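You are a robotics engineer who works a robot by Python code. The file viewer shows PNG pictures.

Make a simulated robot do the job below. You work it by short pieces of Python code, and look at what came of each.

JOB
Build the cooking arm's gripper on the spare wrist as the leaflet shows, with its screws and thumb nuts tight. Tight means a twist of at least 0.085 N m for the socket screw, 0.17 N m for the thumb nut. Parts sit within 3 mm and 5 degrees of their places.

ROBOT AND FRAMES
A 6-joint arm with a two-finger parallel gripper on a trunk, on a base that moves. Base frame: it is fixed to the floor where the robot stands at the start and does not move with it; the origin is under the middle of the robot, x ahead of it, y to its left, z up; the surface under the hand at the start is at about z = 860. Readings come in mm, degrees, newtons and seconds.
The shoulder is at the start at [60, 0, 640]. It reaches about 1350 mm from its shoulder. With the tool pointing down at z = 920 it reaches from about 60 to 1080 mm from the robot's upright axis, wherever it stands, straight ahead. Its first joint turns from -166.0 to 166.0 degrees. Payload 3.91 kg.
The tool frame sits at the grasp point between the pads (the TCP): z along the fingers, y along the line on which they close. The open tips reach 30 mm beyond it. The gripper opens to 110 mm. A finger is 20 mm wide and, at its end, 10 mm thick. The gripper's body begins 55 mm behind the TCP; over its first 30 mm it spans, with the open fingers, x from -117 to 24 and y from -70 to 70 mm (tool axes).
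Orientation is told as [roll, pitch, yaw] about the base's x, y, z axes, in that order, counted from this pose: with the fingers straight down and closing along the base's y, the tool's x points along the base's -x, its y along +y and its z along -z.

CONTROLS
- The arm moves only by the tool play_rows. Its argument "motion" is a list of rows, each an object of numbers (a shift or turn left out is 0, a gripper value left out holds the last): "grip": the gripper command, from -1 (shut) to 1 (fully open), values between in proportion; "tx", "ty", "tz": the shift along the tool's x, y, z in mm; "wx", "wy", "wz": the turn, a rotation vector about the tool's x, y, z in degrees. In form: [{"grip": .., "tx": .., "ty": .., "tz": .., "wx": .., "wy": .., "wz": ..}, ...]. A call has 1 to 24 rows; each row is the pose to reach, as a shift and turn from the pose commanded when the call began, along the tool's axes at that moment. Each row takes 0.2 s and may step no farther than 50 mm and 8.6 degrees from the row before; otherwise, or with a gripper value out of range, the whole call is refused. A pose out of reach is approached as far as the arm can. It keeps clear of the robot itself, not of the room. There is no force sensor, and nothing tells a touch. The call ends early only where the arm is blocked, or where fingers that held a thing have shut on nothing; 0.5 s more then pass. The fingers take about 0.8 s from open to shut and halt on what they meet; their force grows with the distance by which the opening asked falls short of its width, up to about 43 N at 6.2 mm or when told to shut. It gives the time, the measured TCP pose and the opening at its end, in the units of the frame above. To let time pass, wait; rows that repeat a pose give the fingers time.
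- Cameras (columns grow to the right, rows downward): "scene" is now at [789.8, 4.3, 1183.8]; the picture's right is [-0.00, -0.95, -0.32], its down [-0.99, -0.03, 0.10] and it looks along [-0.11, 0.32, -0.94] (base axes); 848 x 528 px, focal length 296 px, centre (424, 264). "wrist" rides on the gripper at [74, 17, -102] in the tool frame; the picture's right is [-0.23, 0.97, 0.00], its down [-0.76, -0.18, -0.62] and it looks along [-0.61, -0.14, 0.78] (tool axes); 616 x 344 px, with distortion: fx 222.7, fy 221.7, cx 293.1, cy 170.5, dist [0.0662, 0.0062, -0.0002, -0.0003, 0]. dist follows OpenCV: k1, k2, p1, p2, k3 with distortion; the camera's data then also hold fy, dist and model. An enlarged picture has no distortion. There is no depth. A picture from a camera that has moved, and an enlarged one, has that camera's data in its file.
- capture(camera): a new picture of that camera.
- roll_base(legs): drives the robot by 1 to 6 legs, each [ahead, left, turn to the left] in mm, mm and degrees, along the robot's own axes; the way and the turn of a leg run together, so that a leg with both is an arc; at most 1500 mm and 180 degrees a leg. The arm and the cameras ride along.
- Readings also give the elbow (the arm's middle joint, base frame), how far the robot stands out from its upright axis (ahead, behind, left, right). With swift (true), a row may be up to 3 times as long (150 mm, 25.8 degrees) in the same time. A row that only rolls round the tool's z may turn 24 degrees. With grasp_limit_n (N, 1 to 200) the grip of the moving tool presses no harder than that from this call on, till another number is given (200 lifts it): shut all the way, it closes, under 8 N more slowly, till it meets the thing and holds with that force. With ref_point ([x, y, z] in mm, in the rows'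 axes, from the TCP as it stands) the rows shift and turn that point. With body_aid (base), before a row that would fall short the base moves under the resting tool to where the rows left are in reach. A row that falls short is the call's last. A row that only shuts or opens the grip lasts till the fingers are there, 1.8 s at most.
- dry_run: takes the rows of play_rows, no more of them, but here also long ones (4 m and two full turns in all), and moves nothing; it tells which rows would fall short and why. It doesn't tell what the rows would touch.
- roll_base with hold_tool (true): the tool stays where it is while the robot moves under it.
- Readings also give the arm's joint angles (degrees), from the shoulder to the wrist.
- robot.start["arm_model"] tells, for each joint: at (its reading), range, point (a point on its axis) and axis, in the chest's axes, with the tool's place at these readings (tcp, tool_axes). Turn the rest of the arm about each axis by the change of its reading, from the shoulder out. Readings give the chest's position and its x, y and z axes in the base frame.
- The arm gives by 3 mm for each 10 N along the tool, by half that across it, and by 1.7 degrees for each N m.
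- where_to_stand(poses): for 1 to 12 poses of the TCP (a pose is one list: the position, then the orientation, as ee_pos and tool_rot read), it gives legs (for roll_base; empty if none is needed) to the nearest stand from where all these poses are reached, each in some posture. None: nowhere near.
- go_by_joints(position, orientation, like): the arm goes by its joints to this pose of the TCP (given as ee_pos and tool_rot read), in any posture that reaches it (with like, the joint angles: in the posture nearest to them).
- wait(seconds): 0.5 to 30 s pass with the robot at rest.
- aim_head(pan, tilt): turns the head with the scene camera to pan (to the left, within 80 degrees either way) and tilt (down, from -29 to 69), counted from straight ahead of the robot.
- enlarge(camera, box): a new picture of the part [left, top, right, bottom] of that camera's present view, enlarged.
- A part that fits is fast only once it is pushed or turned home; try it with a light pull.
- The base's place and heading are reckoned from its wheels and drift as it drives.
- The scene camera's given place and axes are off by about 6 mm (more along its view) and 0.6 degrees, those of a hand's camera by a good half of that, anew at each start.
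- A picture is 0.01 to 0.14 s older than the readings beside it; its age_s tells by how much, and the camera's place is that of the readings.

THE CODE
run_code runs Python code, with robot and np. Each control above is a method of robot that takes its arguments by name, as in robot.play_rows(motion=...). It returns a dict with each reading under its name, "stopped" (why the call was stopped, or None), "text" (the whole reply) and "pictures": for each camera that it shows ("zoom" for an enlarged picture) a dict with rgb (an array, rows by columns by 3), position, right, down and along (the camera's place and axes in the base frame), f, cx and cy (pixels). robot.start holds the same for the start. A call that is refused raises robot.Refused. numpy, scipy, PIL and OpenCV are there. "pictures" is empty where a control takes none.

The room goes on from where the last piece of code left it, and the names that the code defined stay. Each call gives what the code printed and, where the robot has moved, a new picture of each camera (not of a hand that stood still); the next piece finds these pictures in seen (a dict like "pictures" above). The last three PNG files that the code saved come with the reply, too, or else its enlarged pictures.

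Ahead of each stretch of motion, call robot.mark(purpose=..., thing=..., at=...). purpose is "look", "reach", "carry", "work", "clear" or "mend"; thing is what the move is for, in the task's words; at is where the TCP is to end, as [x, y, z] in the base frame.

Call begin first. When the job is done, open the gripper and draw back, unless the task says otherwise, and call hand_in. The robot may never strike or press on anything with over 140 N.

Request:
begin()

```text
The code runs in /workdir/runs/start0.
t: 0.0
ee_pos: [691.0, -27.5, 1147.5]
tool_rot: [0.0, 0.0, 0.0]
grip_width: 109.9
joint angles: [2.4, 4.5, 0.0, 77.0, 0.0, 98.4, -2.4]
elbow: [150.1, -5.3, 1226.1]
robot x, y, heading: [0.3, -1.0, 0.1]
stands out: [813.0, 305.0, 305.0, 305.0]
chest position: [62.2, 0.9, 640.1]
chest axes: [[1.0, 0.0, -0.0034], [0.0, 1.0, 0.0001], [0.0034, -0.0001, 1.0]]
head pan, tilt: [18.5, 6.1]
at 0 s; pictures: scene, wrist
```

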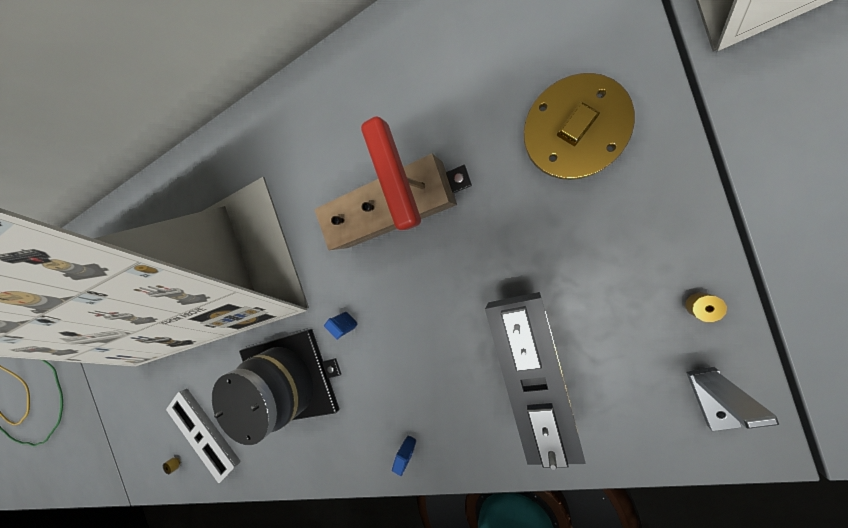

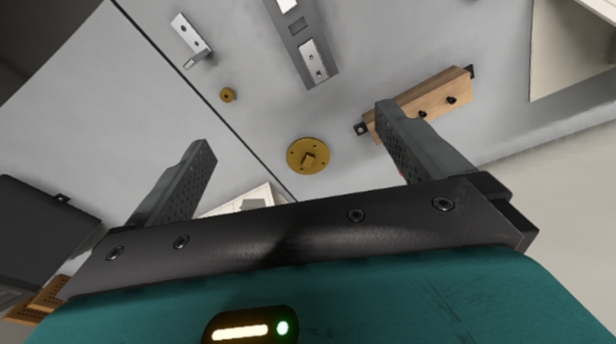

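```python
from PIL import Image
import cv2, json
s=robot.start
for k,v in s.items():
    if k!='pictures': print(k, v)
for c,p in s['pictures'].items():
    print(c,{k:v for k,v in p.items() if k!='rgb'})
def save(rgb,name,scale=1):
    im=Image.fromarray(rgb)
    if scale!=1: im=im.resize((int(im.width*scale),int(im.height*scale)),Image.LANCZOS)
    im.save(name)
save(s['pictures']['scene']['rgb'],'scene0.png',2)
r=robot.enlarge(camera='scene',box=[0,190,310,380])
print(r['text'])
print({k:v for k,v in r['pictures']['zoom'].items() if k!='rgb'}, r['pictures']['zoom']['rgb'].shape)
save(r['pictures']['zoom']['rgb'],'z0.png',2)
```

```text
stopped None
text t: 0.0
ee_pos: [691.0, -27.5, 1147.5]
tool_rot: [0.0, 0.0, 0.0]
grip_width: 109.9
joint angles: [2.4, 4.5, 0.0, 77.0, 0.0, 98.4, -2.4]
elbow: [150.1, -5.3, 1226.1]
robot x, y, heading: [0.3, -1.0, 0.1]
stands out: [813.0, 305.0, 305.0, 305.0]
chest position: [62.2, 0.9, 640.1]
chest axes: [[1.0, 0.0, -0.0034], [0.0, 1.0, 0.0001], [0.0034, -0.0001, 1.0]]
head pan, tilt: [18.5, 6.1]
t 0.0
ee_pos [691.0, -27.5, 1147.5]
tool_rot [0.0, 0.0, 0.0]
grip_width 109.9
joint angles [2.4, 4.5, 0.0, 77.0, 0.0, 98.4, -2.4]
elbow [150.1, -5.3, 1226.1]
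robot x, y, heading [0.3, -1.0, 0.1]
stands out [813.0, 305.0, 305.0, 305.0]
chest position [62.2, 0.9, 640.1]
chest axes [[1.0, 0.0, -0.0034], [0.0, 1.0, 0.0001], [0.0034, -0.0001, 1.0]]
head pan, tilt [18.5, 6.1]
arm_model {'at': [2.44, 4.45, 0.0, 76.98, 0.0, 98.43, -2.44], 'range': [[-164.0, 164.0], [-84.0, 118.0], [0.0, 0.0], [2.0, 147.0], [-164.0, 164.0], [-115.0, 115.0], [-172.0, 172.0]], 'point': [[-1.7, 0.0, -149.3], [-2.2, 0.1, 0.7], [11.0, -0.5, 178.1], [87.9, -3.8, 588.4], [253.8, -10.9, 660.8], [621.2, -26.5, 717.4], [621.6, -26.5, 647.4]], 'axis': [[0.0034, -0.0001, -1.0], [0.0425, 0.9991, 0.0], [0.0, 0.0, 0.0], [0.0425, 0.9991, 0.0], [0.9875, -0.042, 0.1522], [0.0425, 0.9991, 0.0001], [0.0058, -0.0002, -1.0]], 'slides': [False, False, False, False, False, False, False], 'tcp': [622.4, -26.5, 512.4], 'tool_axes': [[-1.0, 0.0, -0.0058], [0.0, 1.0, -0.0002], [0.0058, -0.0002, -1.0]]}
scene {'position': array([ 789.8,    4.3, 1183.8]), 'right': array([-3.000e-04, -9.484e-01, -3.169e-01]), 'down': array([-0.9942, -0.0337,  0.1017]), 'along': array([-0.1071,  0.3151, -0.943 ]), 'f': 295.8, 'cx': 424.0, 'cy': 264.0, 'age_s': 0.024}
wrist {'position': array([ 615.9,   -9.9, 1249. ]), 'right': array([0.2276, 0.9738, 0.0012]), 'down': array([ 0.7622, -0.1789,  0.6222]), 'along': array([ 0.606 , -0.1407, -0.7829]), 'f': 222.7, 'cx': 293.1, 'cy': 170.5, 'fy': 221.7, 'dist': array([ 0.0662,  0.0062, -0.0002, -0.0003,  0.    ]), 'model': 'radial', 'age_s': 0.023}
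2.74 times; it has an f, cx and cy of its own
{'position': array([ 789.8,    4.3, 1183.8]), 'right': array([-3.000e-04, -9.484e-01, -3.169e-01]), 'down': array([-0.9942, -0.0337,  0.1017]), 'along': array([-0.1071,  0.3151, -0.943 ]), 'f': 809.1, 'cx': 1159.8, 'cy': 206.6, 'age_s': 0.024} (528, 848, 3)
at 0 s; pictures: scene0.png, z0.png
```

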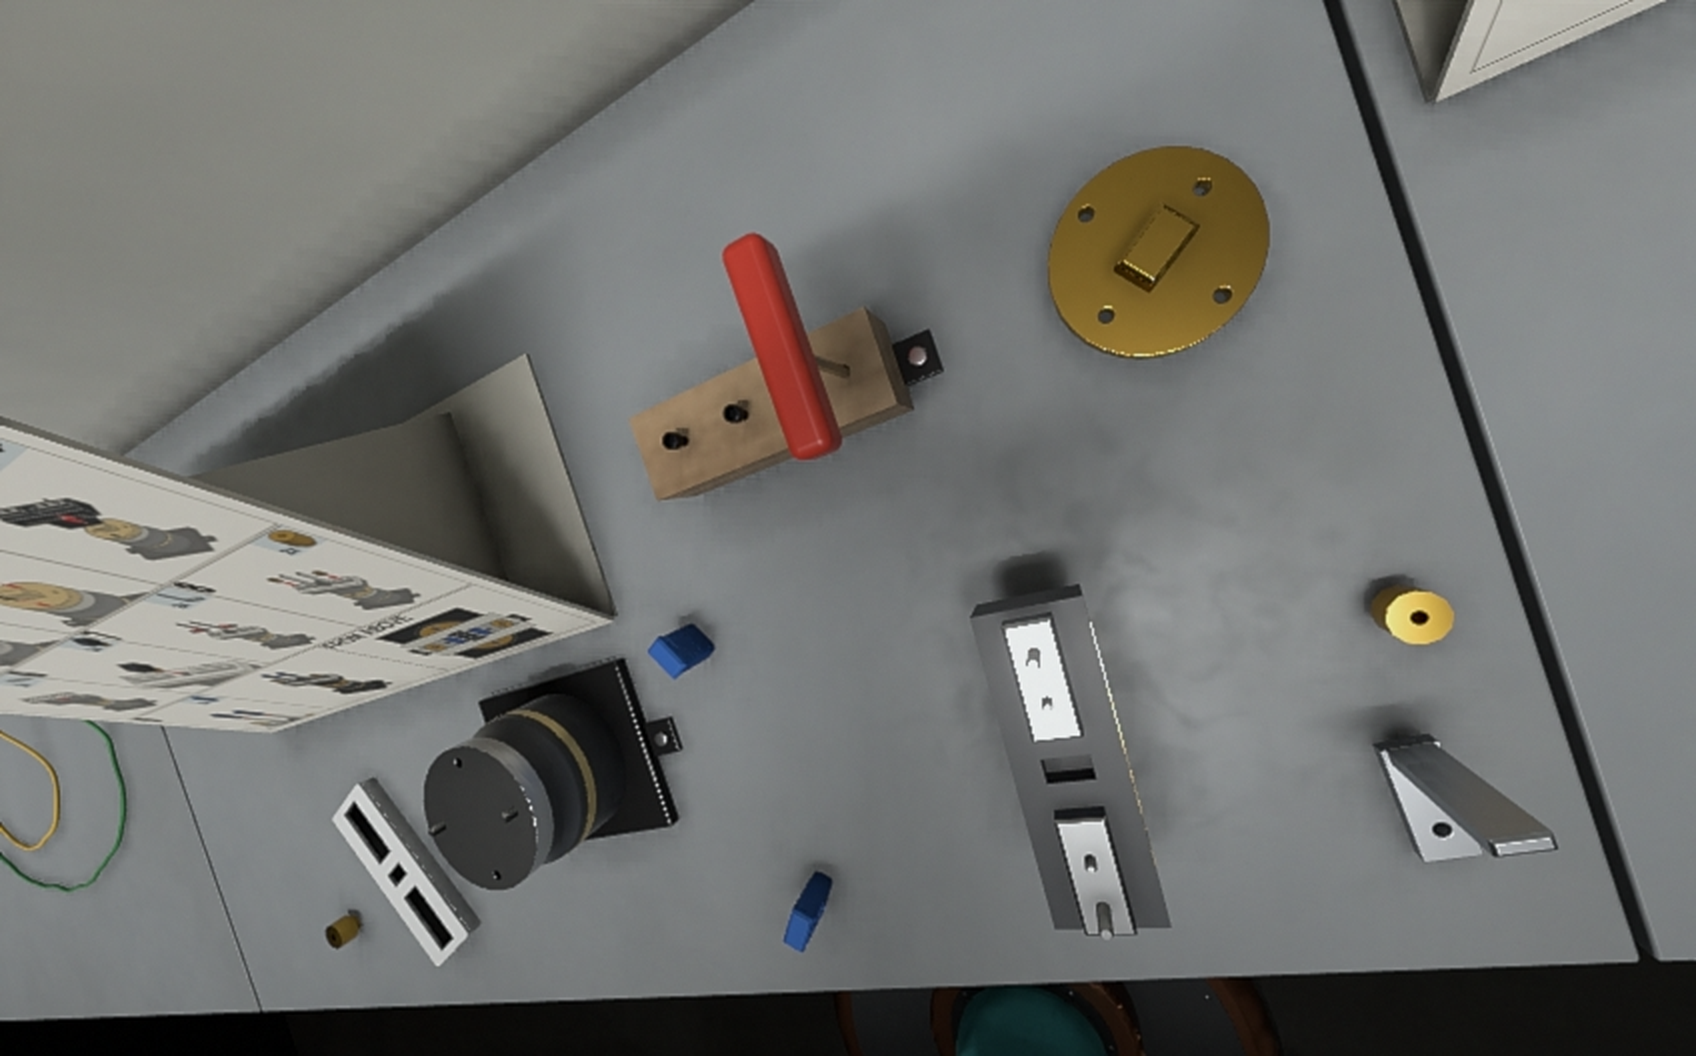

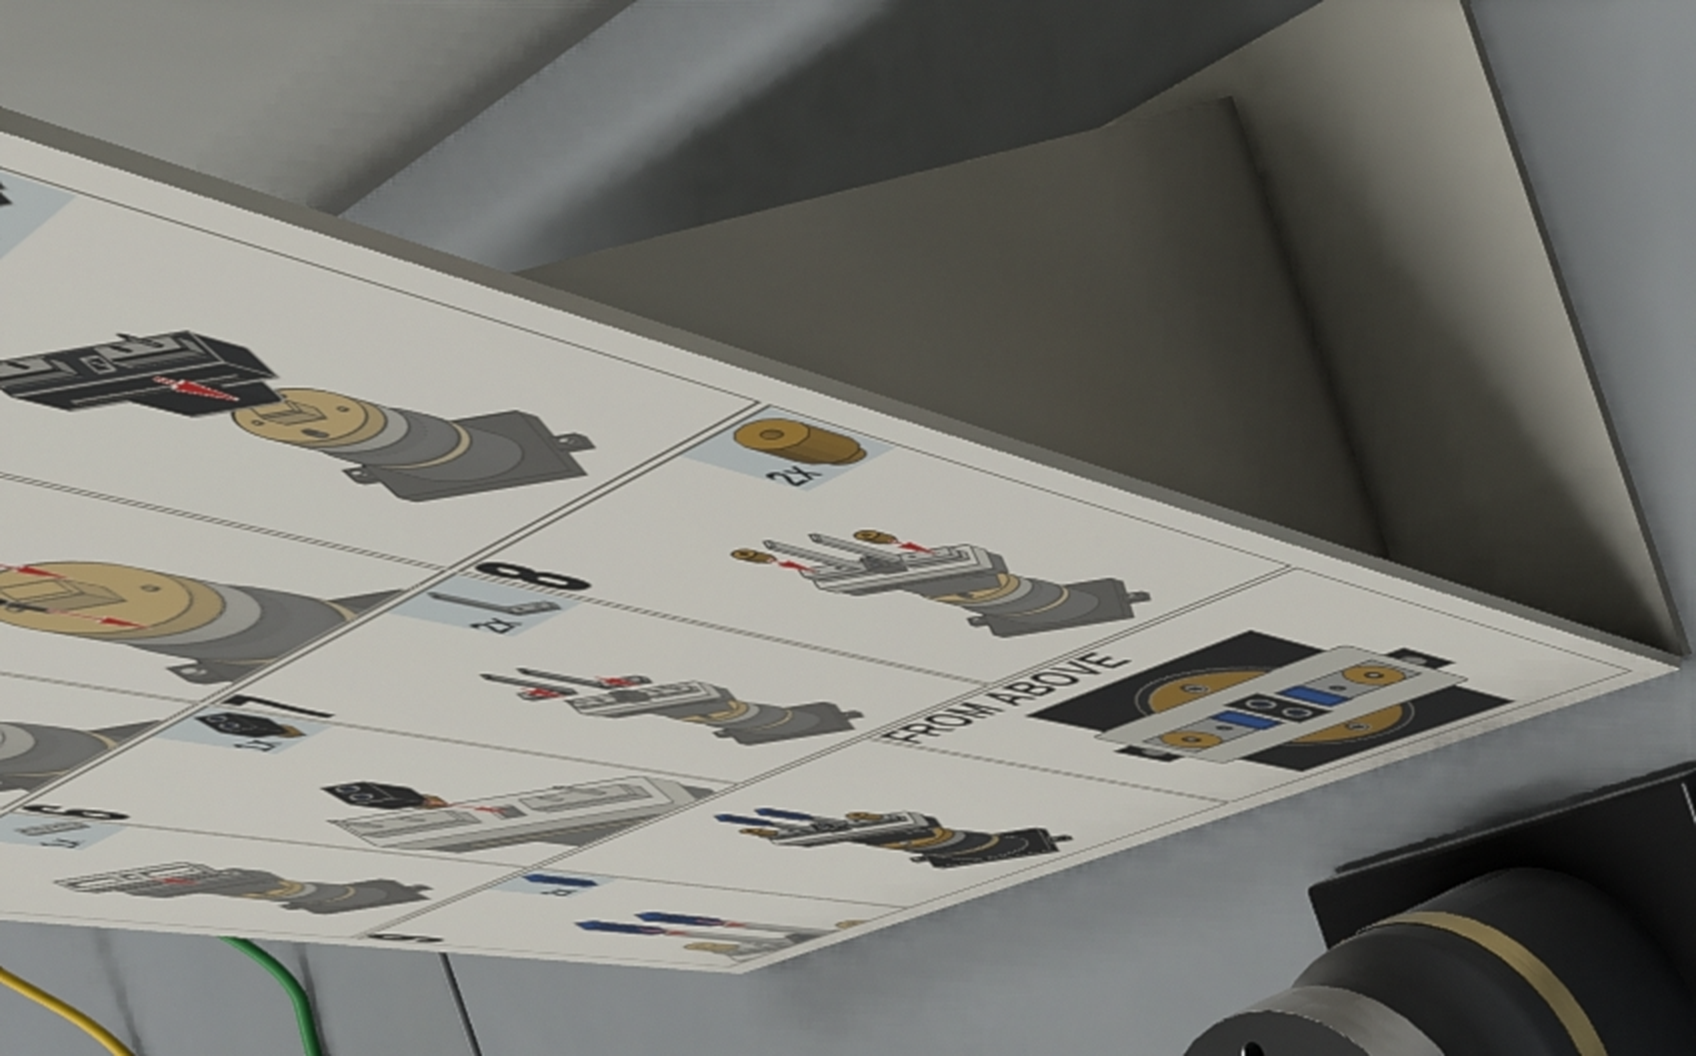

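```python
from scipy.spatial.transform import Rotation as Rot
def ray(p,u,v):
    if 'dist' in p and p['dist'] is not None:
        K=np.array([[p['f'],0,p['cx']],[0,p.get('fy',p['f']),p['cy']],[0,0,1]])
        xy=cv2.undistortPoints(np.array([[[u,v]]],float),K,np.array(p['dist'],float))[0,0]
        x,y=xy
    else:
        x=(u-p['cx'])/p['f']; y=(v-p['cy'])/p.get('fy',p['f'])
    d=np.array(p['along'])+x*np.array(p['right'])+y*np.array(p['down'])
    return np.array(p['position'],float), d/np.linalg.norm(d)
def onz(p,u,v,z):
    o,d=ray(p,u,v); return o+d*(z-o[2])/d[2]
def proj(p,X):
    X=np.atleast_2d(X)-np.array(p['position'])
    c=np.stack([X@np.array(p['right']),X@np.array(p['down']),X@np.array(p['along'])],-1)
    x=c[:,0]/c[:,2]; y=c[:,1]/c[:,2]
    if 'dist' in p and p['dist'] is not None:
        k1,k2,p1,p2,k3=p['dist']; r2=x*x+y*y
        f=1+k1*r2+k2*r2**2+k3*r2**3
        x,y=x*f+2*p1*x*y+p2*(r2+2*x*x), y*f+p1*(r2+2*y*y)+2*p2*x*y
    return np.stack([p['cx']+p['f']*x,p['cy']+p.get('fy',p['f'])*y],-1)
np.set_printoptions(precision=2,suppress=True,linewidth=150)
S0=s['pictures']['scene']; W0=s['pictures']['wrist']
for n,(u,v) in dict(leafR=(305,309),leafL=(137,365),leafback=(263,177),card2=(718,50),disc=(580,125),nut=(700,303),finger=(715,400),housing=(530,370),pad1=(348,320),pad2=(410,443),wristbase=(295,375),nut2=(176,460),cover=(215,430),block=(390,200),edge1=(130,505),edge2=(820,480),wall1=(378,0),wall2=(62,227)).items():
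    print(n,onz(S0,u,v,860))
print('w disc',onz(W0,308,155,860), 'nut',onz(W0,228,95,860))
save(W0['rgb'],'w0.png',2.5)
```

```text
leafR [685.29 284.18 860.  ]
leafL [549.28 663.85 860.  ]
leafback [864.83 344.6  860.  ]
card2 [ 938.59 -142.37  860.  ]
disc [890.45 -43.02 860.  ]
nut [ 726.78 -147.46  860.  ]
finger [ 638.49 -165.48  860.  ]
housing [642.68  -7.39 860.  ]
pad1 [676.31 216.65 860.  ]
pad2 [524.95 131.21 860.  ]
wristbase [587.05 306.74 860.  ]
nut2 [383.34 581.86 860.  ]
cover [464.63 476.92 860.  ]
block [827.47 154.73 860.  ]
edge1 [245.26 735.01 860.  ]
edge2 [ 581.07 -240.91  860.  ]
wall1 [1046.43  166.34  860.  ]
wall2 [799.85 848.14 860.  ]
w disc [883.28 -39.6  860.  ] nut [ 727.35 -151.58  860.  ]
at 0 s; pictures: w0.png
```

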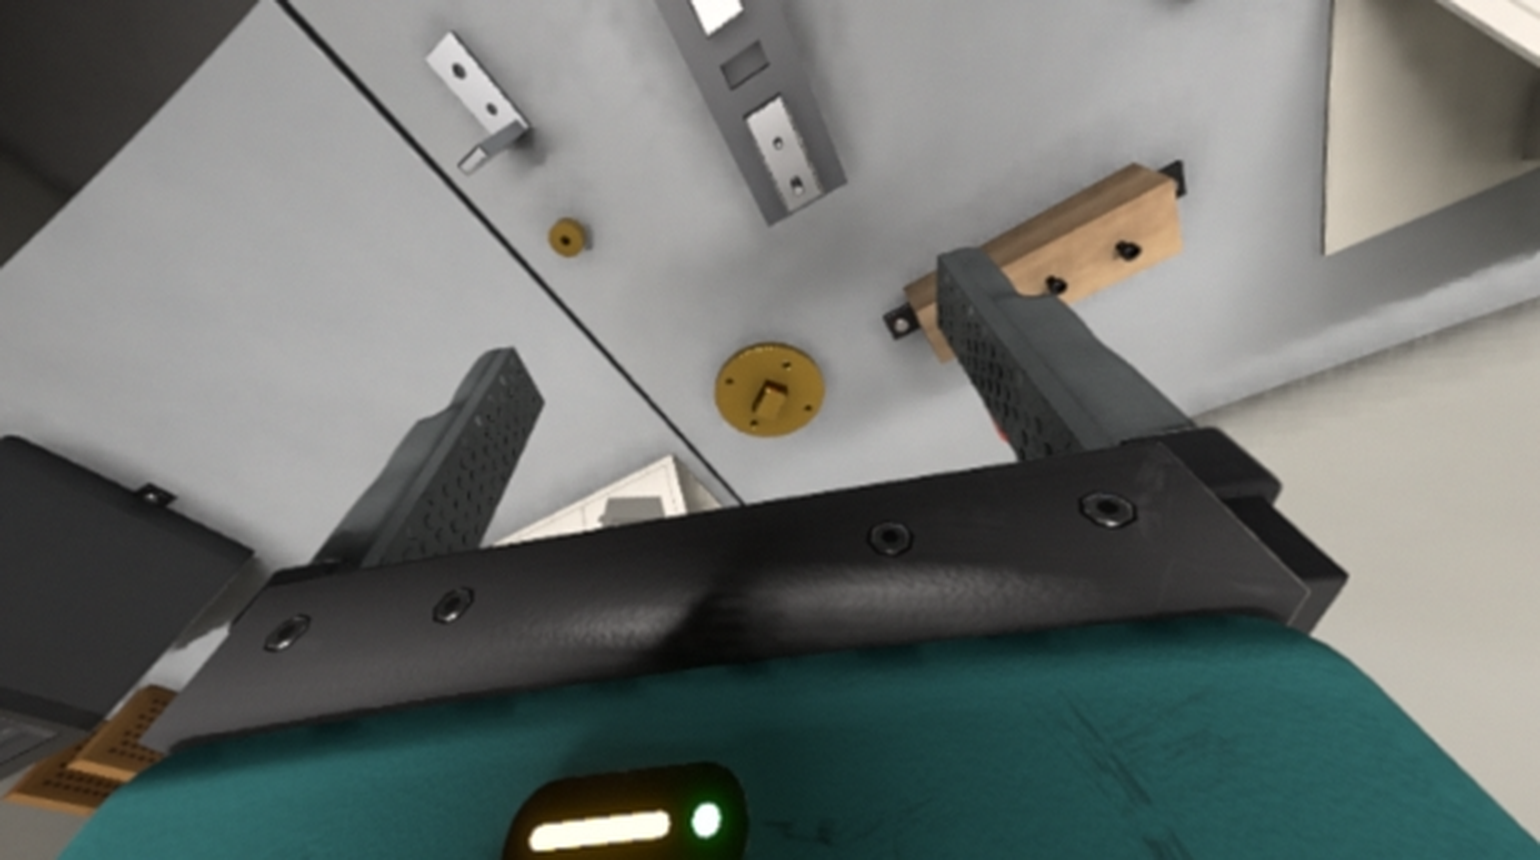

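```python
robot.mark(purpose='look',thing='leaflet',at=[691,-27.5,1147.5])
r=robot.aim_head(pan=62,tilt=12)
print(r['text'])
S1=r['pictures']['scene']
print({k:v for k,v in S1.items() if k!='rgb'})
save(S1['rgb'],'s1.png',2)
```

```text
t: 1.5
ee_pos: [691.2, -27.6, 1147.3]
tool_rot: [0.0, 0.0, 0.0]
grip_width: 109.9
joint angles: [2.4, 4.5, 0.0, 77.0, 0.0, 98.5, -2.5]
elbow: [150.1, -5.3, 1226.1]
robot x, y, heading: [0.3, -1.0, 0.1]
stands out: [810.0, 305.0, 305.0, 305.0]
chest position: [62.2, 0.9, 640.1]
chest axes: [[1.0, 0.0, -0.0034], [0.0, 1.0, 0.0001], [0.0034, -0.0001, 1.0]]
head pan, tilt: [62.0, 11.9]
Traceback (most recent call last):
  File "code3", line 5, in <module>
    S1=r['pictures']['scene']
       ~~~~~~~~~~~~~^^^^^^^^^
KeyError: 'scene'
at 2 s; pictures: scene, wrist
```

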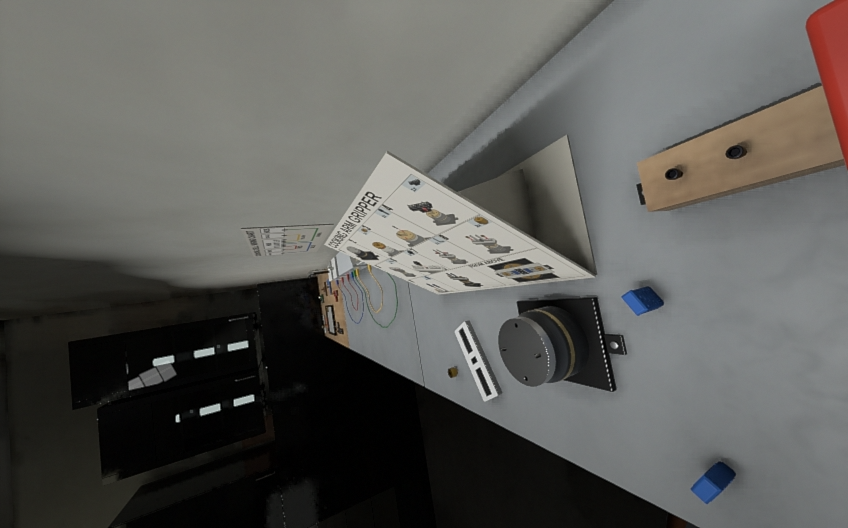

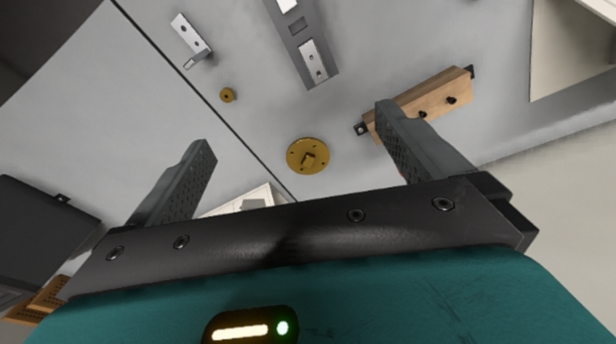

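```python
S1=seen['scene']
def info(p): return {k:v for k,v in p.items() if k!='rgb'}
print(info(S1))
def zoom(cam,box):
    return robot.enlarge(camera=cam,box=[int(round(b)) for b in box])['pictures']['zoom']
def cap(cam):
    return robot.capture(camera=cam)['pictures'][cam]
tiles=[]
for x0 in (318,390,460):
    for y0 in (145,210):
        tiles.append(zoom('scene',[x0,y0,x0+141,y0+88]))
print(info(tiles[0]))
# homography of the leaflet
src=np.float32([[324,245],[387,153],[596,277],[438,294]])
Wd,Hd=2000,1500
Hm=cv2.getPerspectiveTransform(np.float32([[0,0],[Wd,0],[Wd,Hd],[0,Hd]]),src)
def mosaic(tiles,base,Hm,Wd,Hd):
    uu,vv=np.meshgrid(np.arange(Wd),np.arange(Hd))
    q=np.stack([uu,vv,np.ones_like(uu)],-1)@Hm.T
    x=(q[...,0]/q[...,2]-base['cx'])/base['f']; y=(q[...,1]/q[...,2]-base['cy'])/base['f']
    acc=np.zeros((Hd,Wd,3)); w=np.zeros((Hd,Wd))
    for t in tiles:
        mu=(t['cx']+t['f']*x).astype(np.float32); mv=(t['cy']+t['f']*y).astype(np.float32)
        h,wd=t['rgb'].shape[:2]
        ww=np.clip(np.minimum(np.minimum(mu,wd-1-mu),np.minimum(mv,h-1-mv)),0,40)
        acc+=cv2.remap(t['rgb'],mu,mv,cv2.INTER_CUBIC)*ww[...,None]; w+=ww
    return (acc/np.maximum(w,1e-6)[...,None]).clip(0,255).astype(np.uint8)
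L=mosaic(tiles,S1,Hm,Wd,Hd)
save(L,'leaf.png')
```

```text
{'position': array([ 780.1,   60.6, 1230. ]), 'right': array([-0.  , -0.47, -0.88]), 'down': array([-0.98, -0.18,  0.1 ]), 'along': array([-0.21,  0.86, -0.46]), 'f': 295.8, 'cx': 424.0, 'cy': 264.0, 'age_s': 0.028}
{'position': array([ 780.1,   60.6, 1230. ]), 'right': array([-0.  , -0.47, -0.88]), 'down': array([-0.98, -0.18,  0.1 ]), 'along': array([-0.21,  0.86, -0.46]), 'f': 1774.8, 'cx': 637.0, 'cy': 714.0, 'age_s': 0.028}
at 2 s; pictures: leaf.png
```

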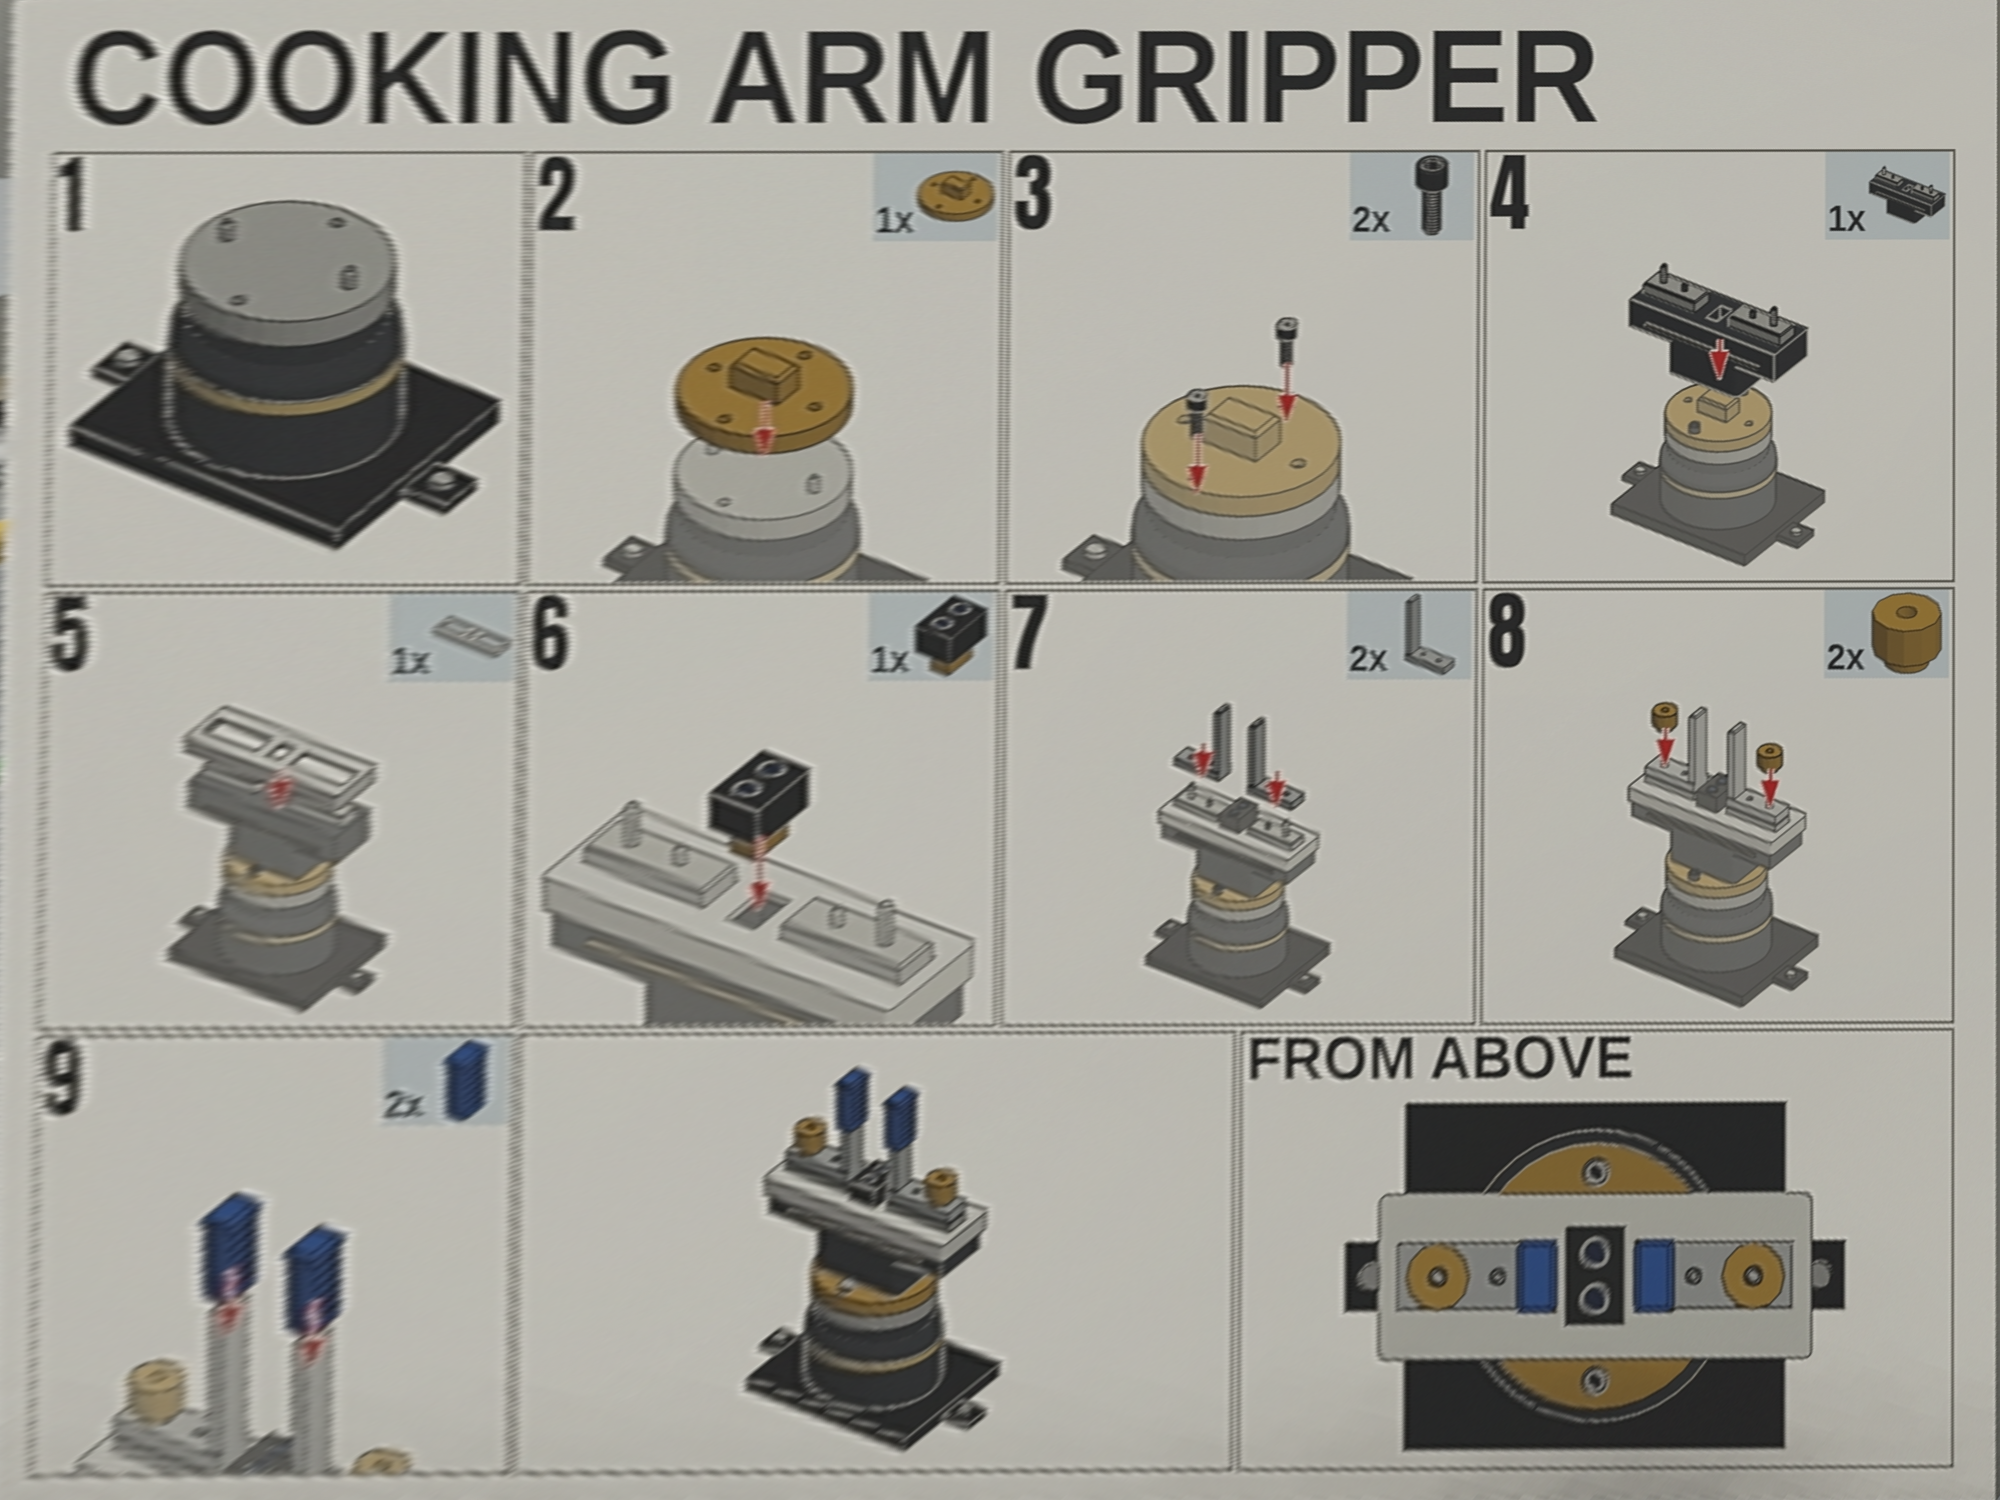

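```python
Z1=zoom('scene',[430,280,650,417]); save(Z1['rgb'],'a.png',2)
Z1b=zoom('scene',[490,300,631,388]); save(Z1b['rgb'],'b.png',2)
Z1c=zoom('scene',[630,120,771,208]); save(Z1c['rgb'],'c.png',2)
Z1pad1=zoom('scene',[580,260,721,348]); Z1pad2=zoom('scene',[650,430,791,518]); Z1cov=zoom('scene',[400,315,541,403])
```

```text
at 2 s; pictures: a.png, b.png, c.png
```

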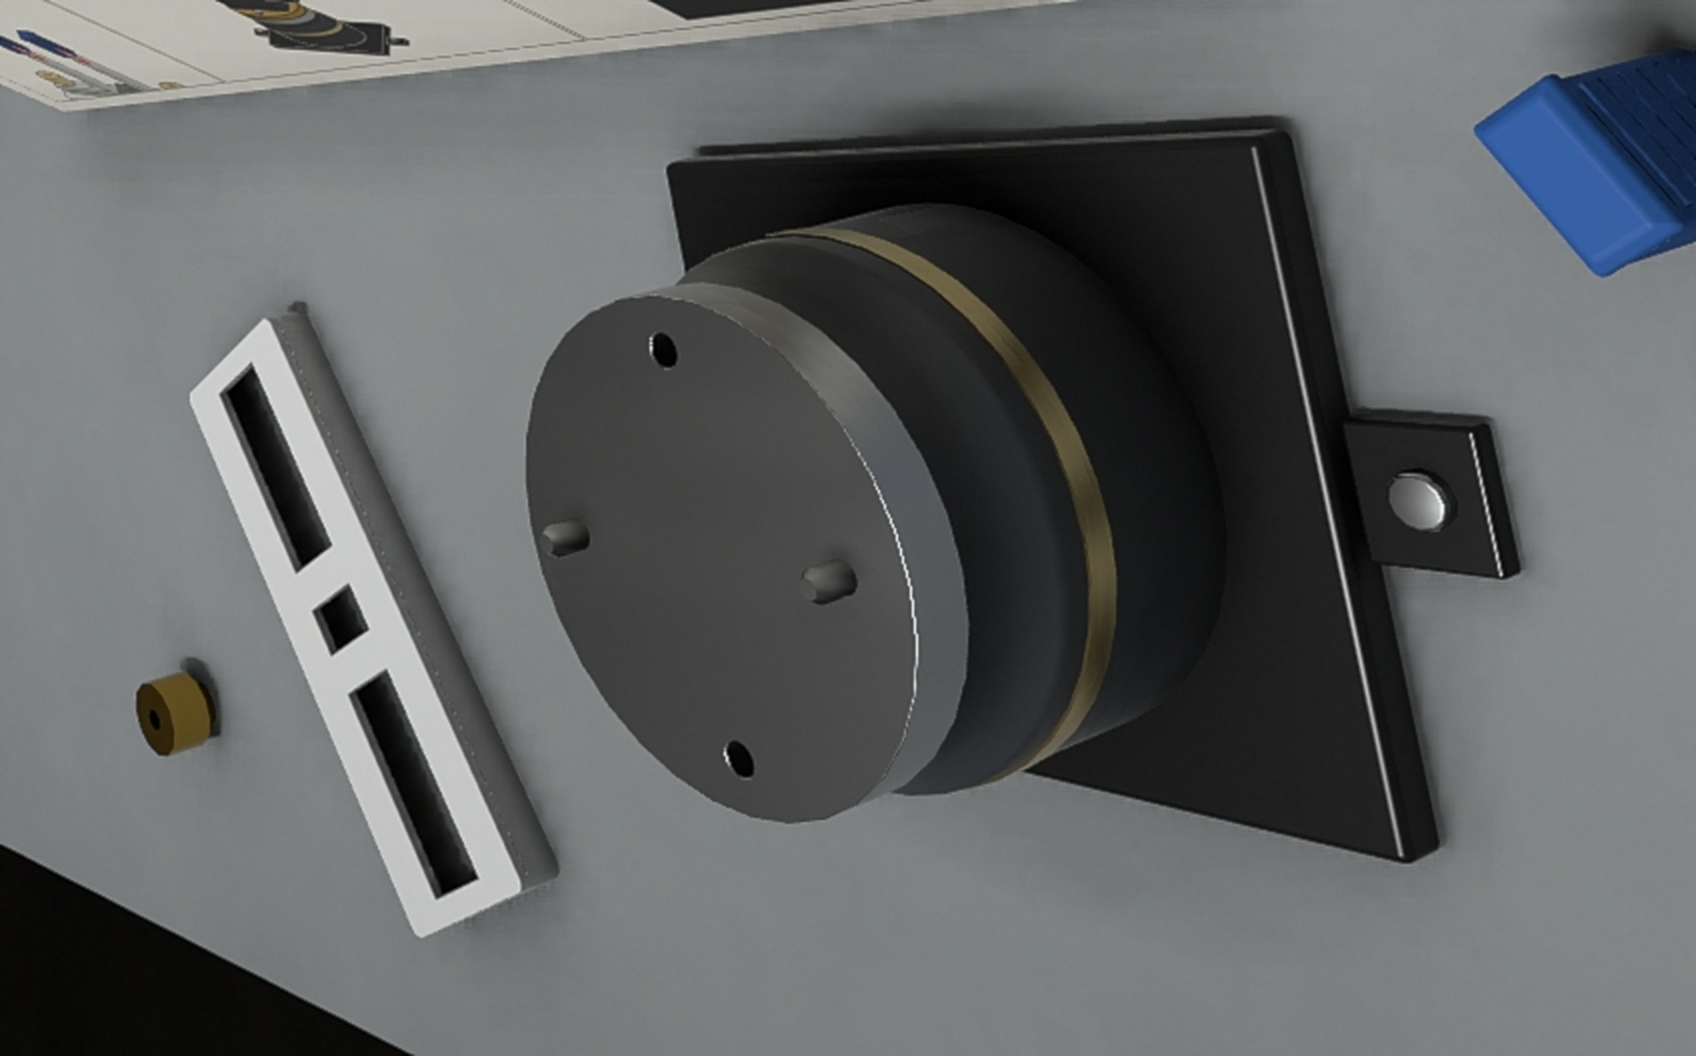

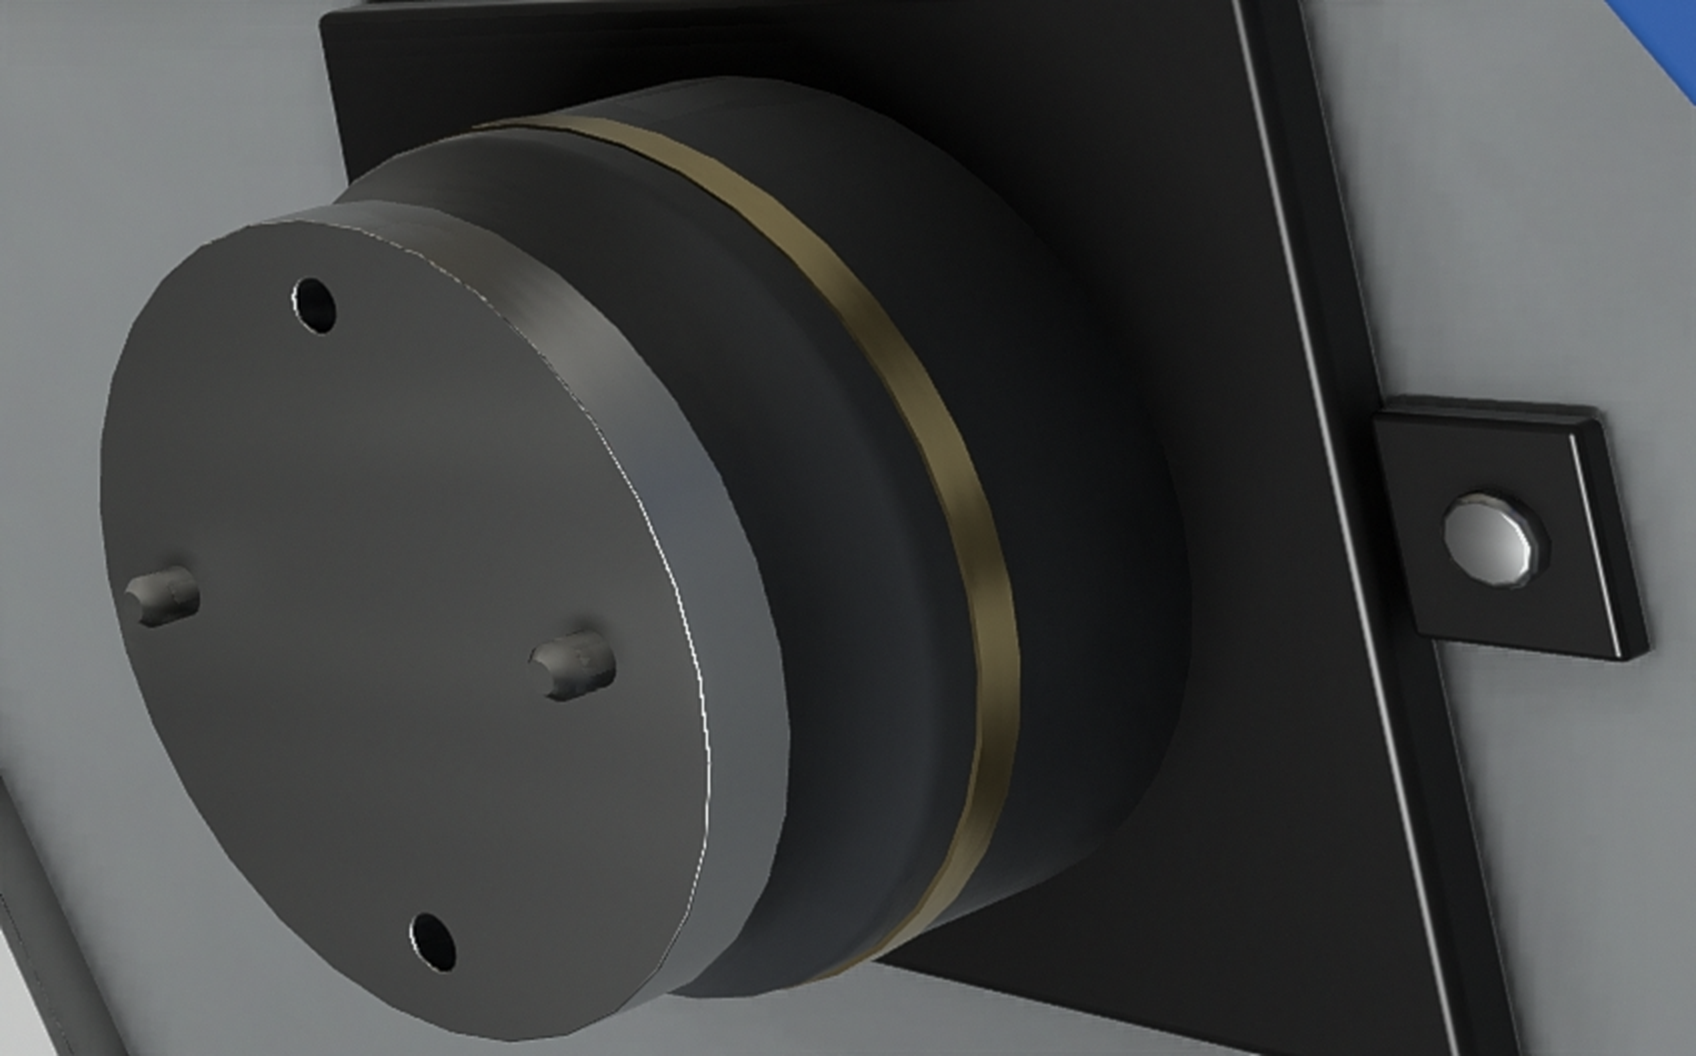

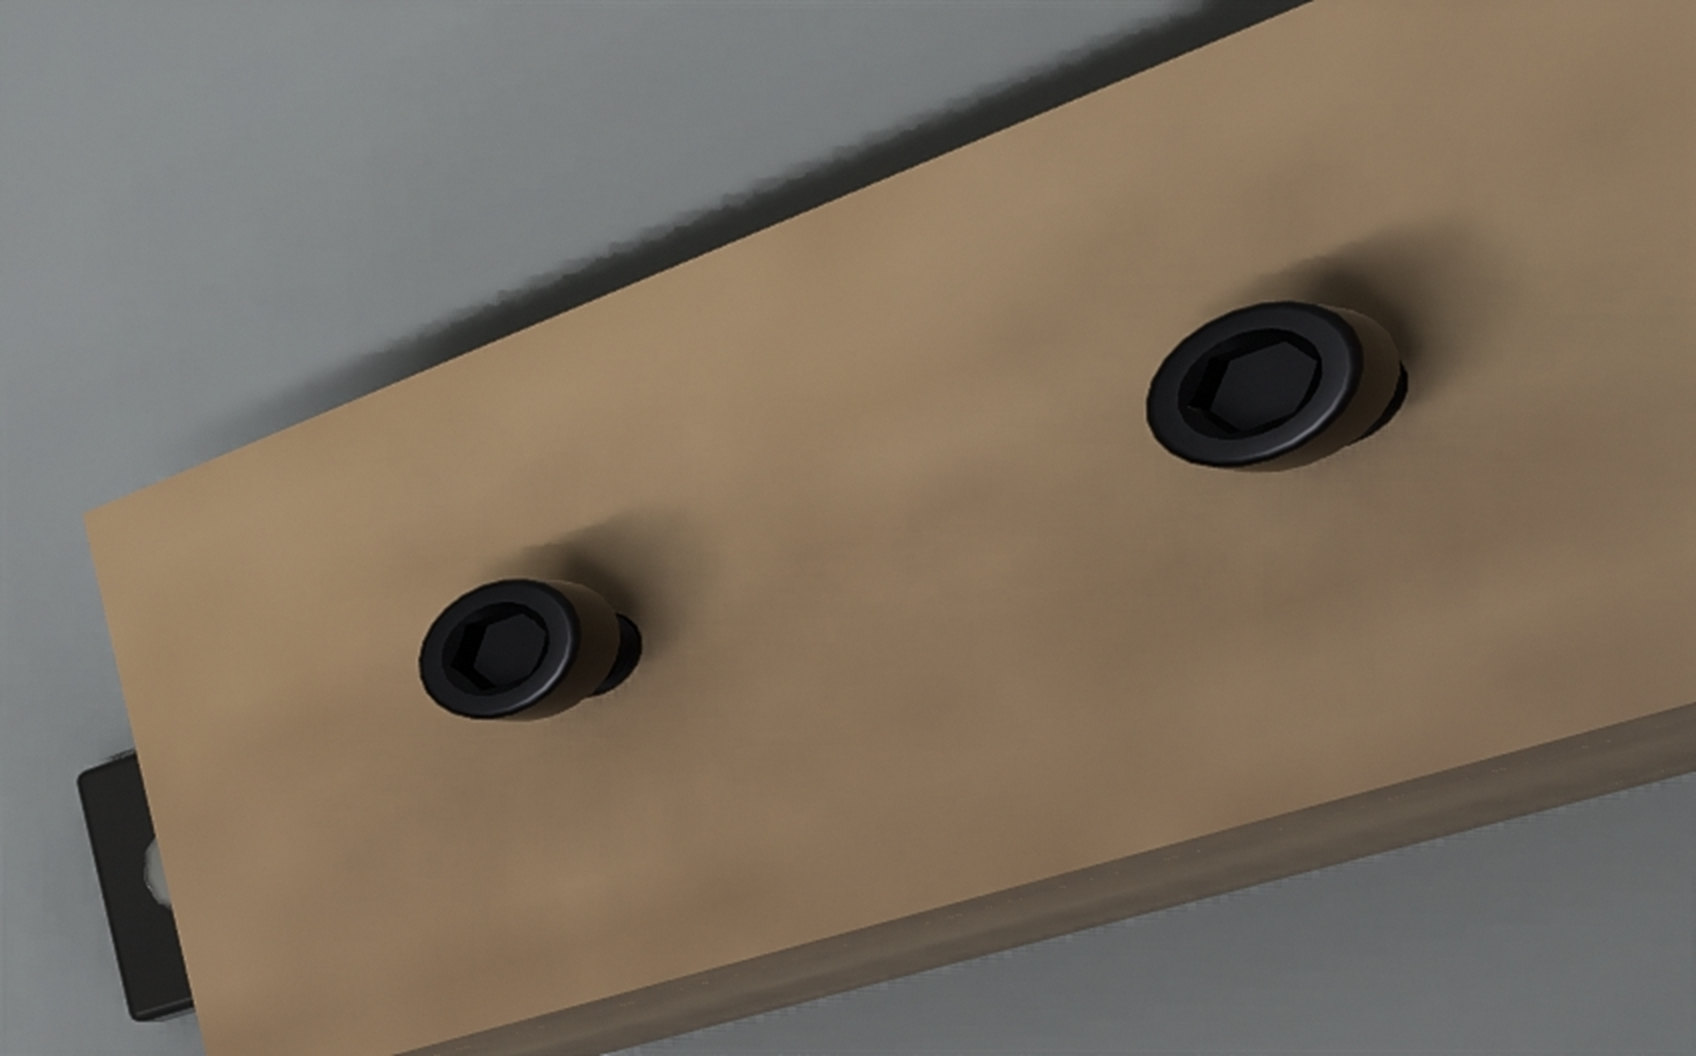

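```python
robot.mark(purpose='look',thing='gripper parts',at=[691,-27.5,1147.5])
r=robot.aim_head(pan=-15,tilt=10)
print(r['text'])
S2=cap('scene'); print(info(S2)); save(S2['rgb'],'a.png',2)
```

```text
t: 3.4
ee_pos: [691.2, -27.6, 1147.3]
tool_rot: [0.0, 0.0, 0.0]
grip_width: 109.9
joint angles: [2.4, 4.5, 0.0, 77.0, 0.0, 98.5, -2.4]
elbow: [150.1, -5.3, 1226.1]
robot x, y, heading: [0.3, -1.0, 0.1]
stands out: [811.0, 305.0, 305.0, 305.0]
chest position: [62.2, 0.9, 640.1]
chest axes: [[1.0, 0.0, -0.0034], [0.0, 1.0, 0.0001], [0.0034, -0.0001, 1.0]]
head pan, tilt: [-15.0, 10.0]
{'position': array([ 783.4,  -52.3, 1181.1]), 'right': array([ 0.  , -0.97,  0.26]), 'down': array([-0.98,  0.04,  0.17]), 'along': array([-0.17, -0.25, -0.95]), 'f': 295.8, 'cx': 424.0, 'cy': 264.0, 'age_s': 0.021}
at 3 s; pictures: scene, wrist, a.png
```

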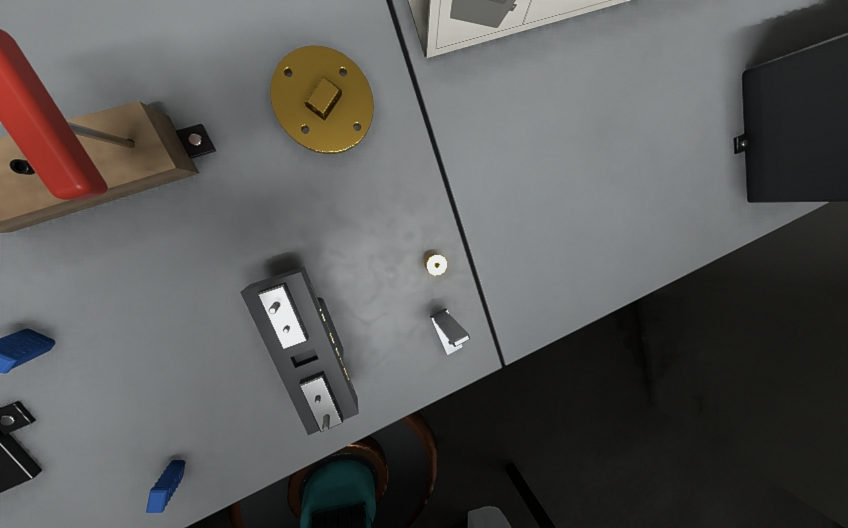

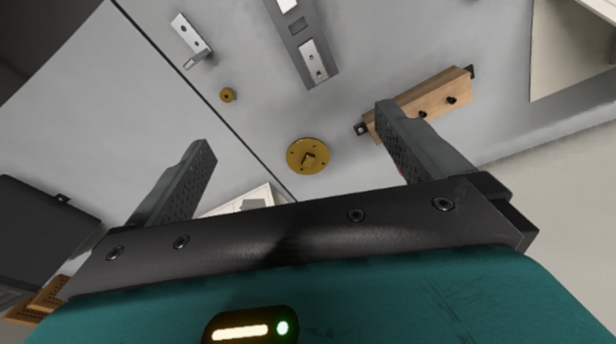

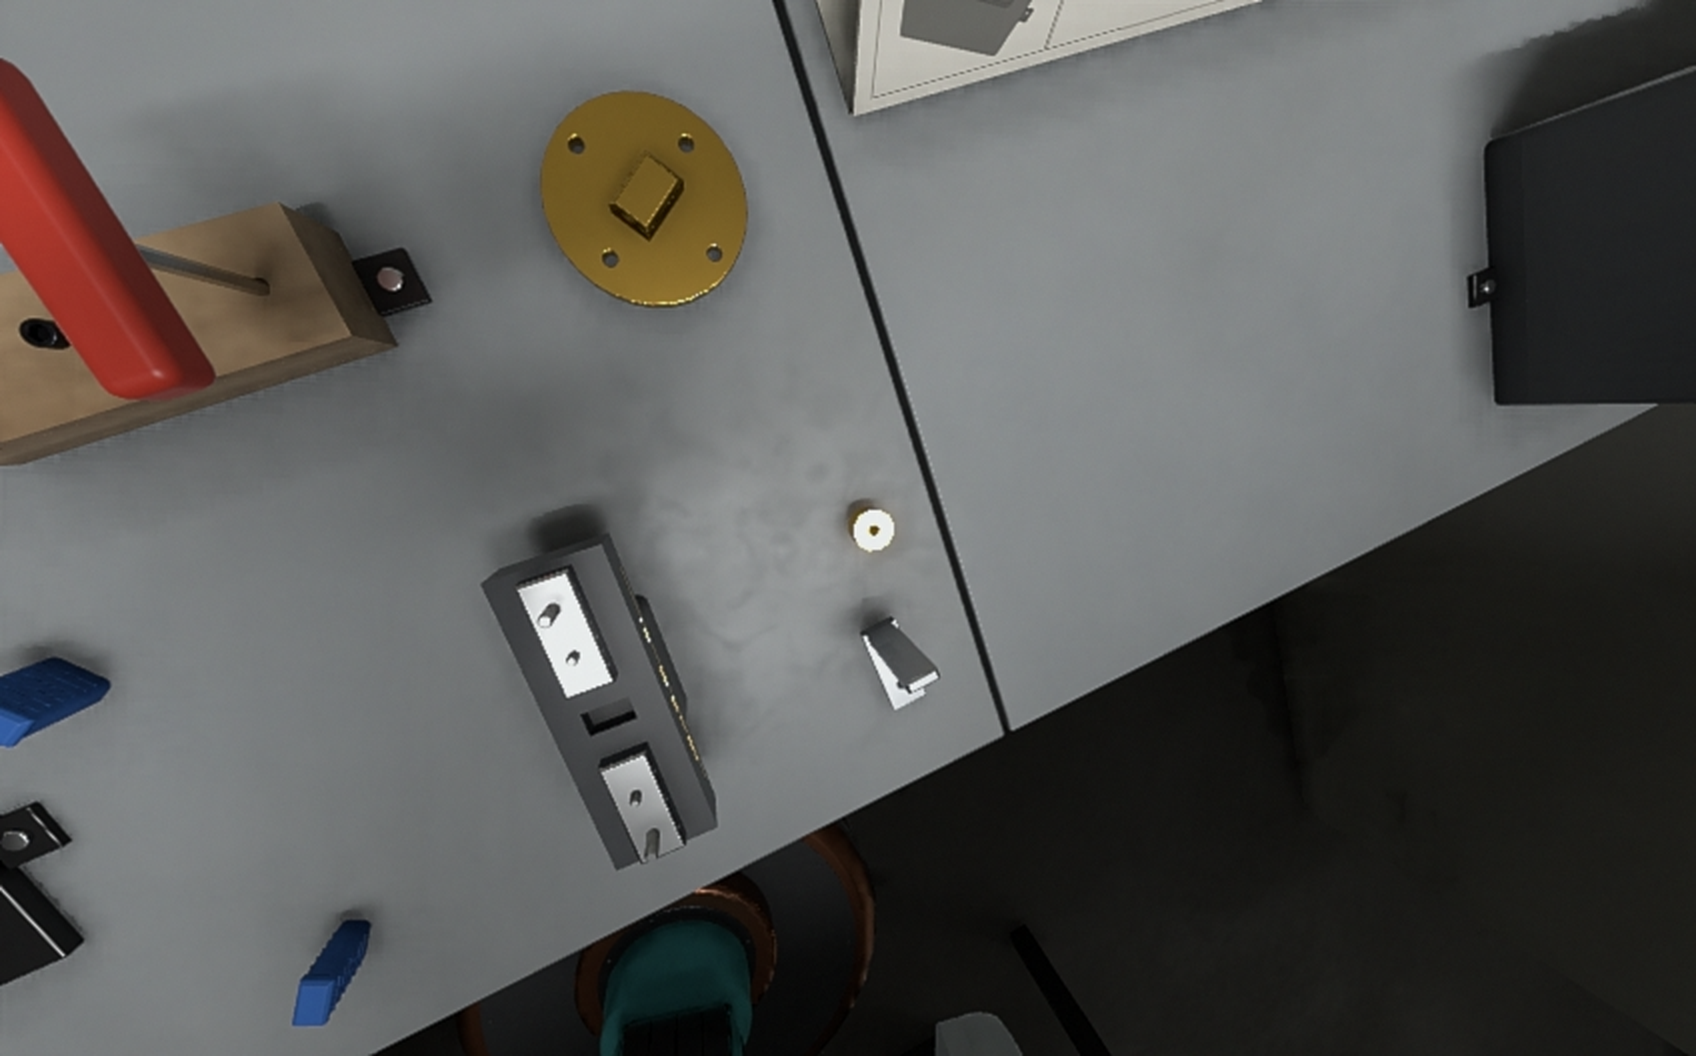

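```python
Z2plate=zoom('scene',[230,38,418,155]); save(Z2plate['rgb'],'a.png',2)
Z2body=zoom('scene',[160,255,460,442]); save(Z2body['rgb'],'b.png',2)
Z2key=zoom('scene',[0,20,340,232]); 
Z2fin=zoom('scene',[360,245,548,362]); 
Z2bolt=zoom('scene',[100,100,241,188]); Z2wb=zoom('scene',[0,320,282,496])
WZ2plate=zoom('wrist',[257,126,360,184]); save(WZ2plate['rgb'],'c.png',2)
print(info(WZ2plate), WZ2plate['rgb'].shape)
U=np.array([-0.325,0.945,0]); V=np.array([0.945,0.325,0]); O=np.array([581,-241,860.])
def onplane(p,u,v,X0,n):
    o,d=ray(p,u,v); return o+d*((X0-o)@n)/(d@n)
br=onz(S1,596,277,860); print(br,(br-O)@U,(br-O)@V)
tr=onplane(S1,387,153,br,U); print(tr,(tr-O)@U,(tr-O)@V)
bl=onz(S1,438,294,860); print(bl,(bl-O)@U,(bl-O)@V)
```

```text
{'position': array([ 616.2,  -10. , 1248.9]), 'right': array([0.23, 0.97, 0.  ]), 'down': array([ 0.76, -0.18,  0.62]), 'along': array([ 0.61, -0.14, -0.78]), 'f': 1326.6, 'cx': 217.1, 'cy': 265.6, 'age_s': 0.02} (346, 616, 3)
[683.88 283.55 860.  ] 462.2673979291583 267.69719596792976
[ 823.74  331.65 1124.65] 462.2673979291584 415.4998038078275
[548.46 681.78 860.  ] 882.6048731878352 269.15898448082976
at 3 s; pictures: a.png, b.png, c.png
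```

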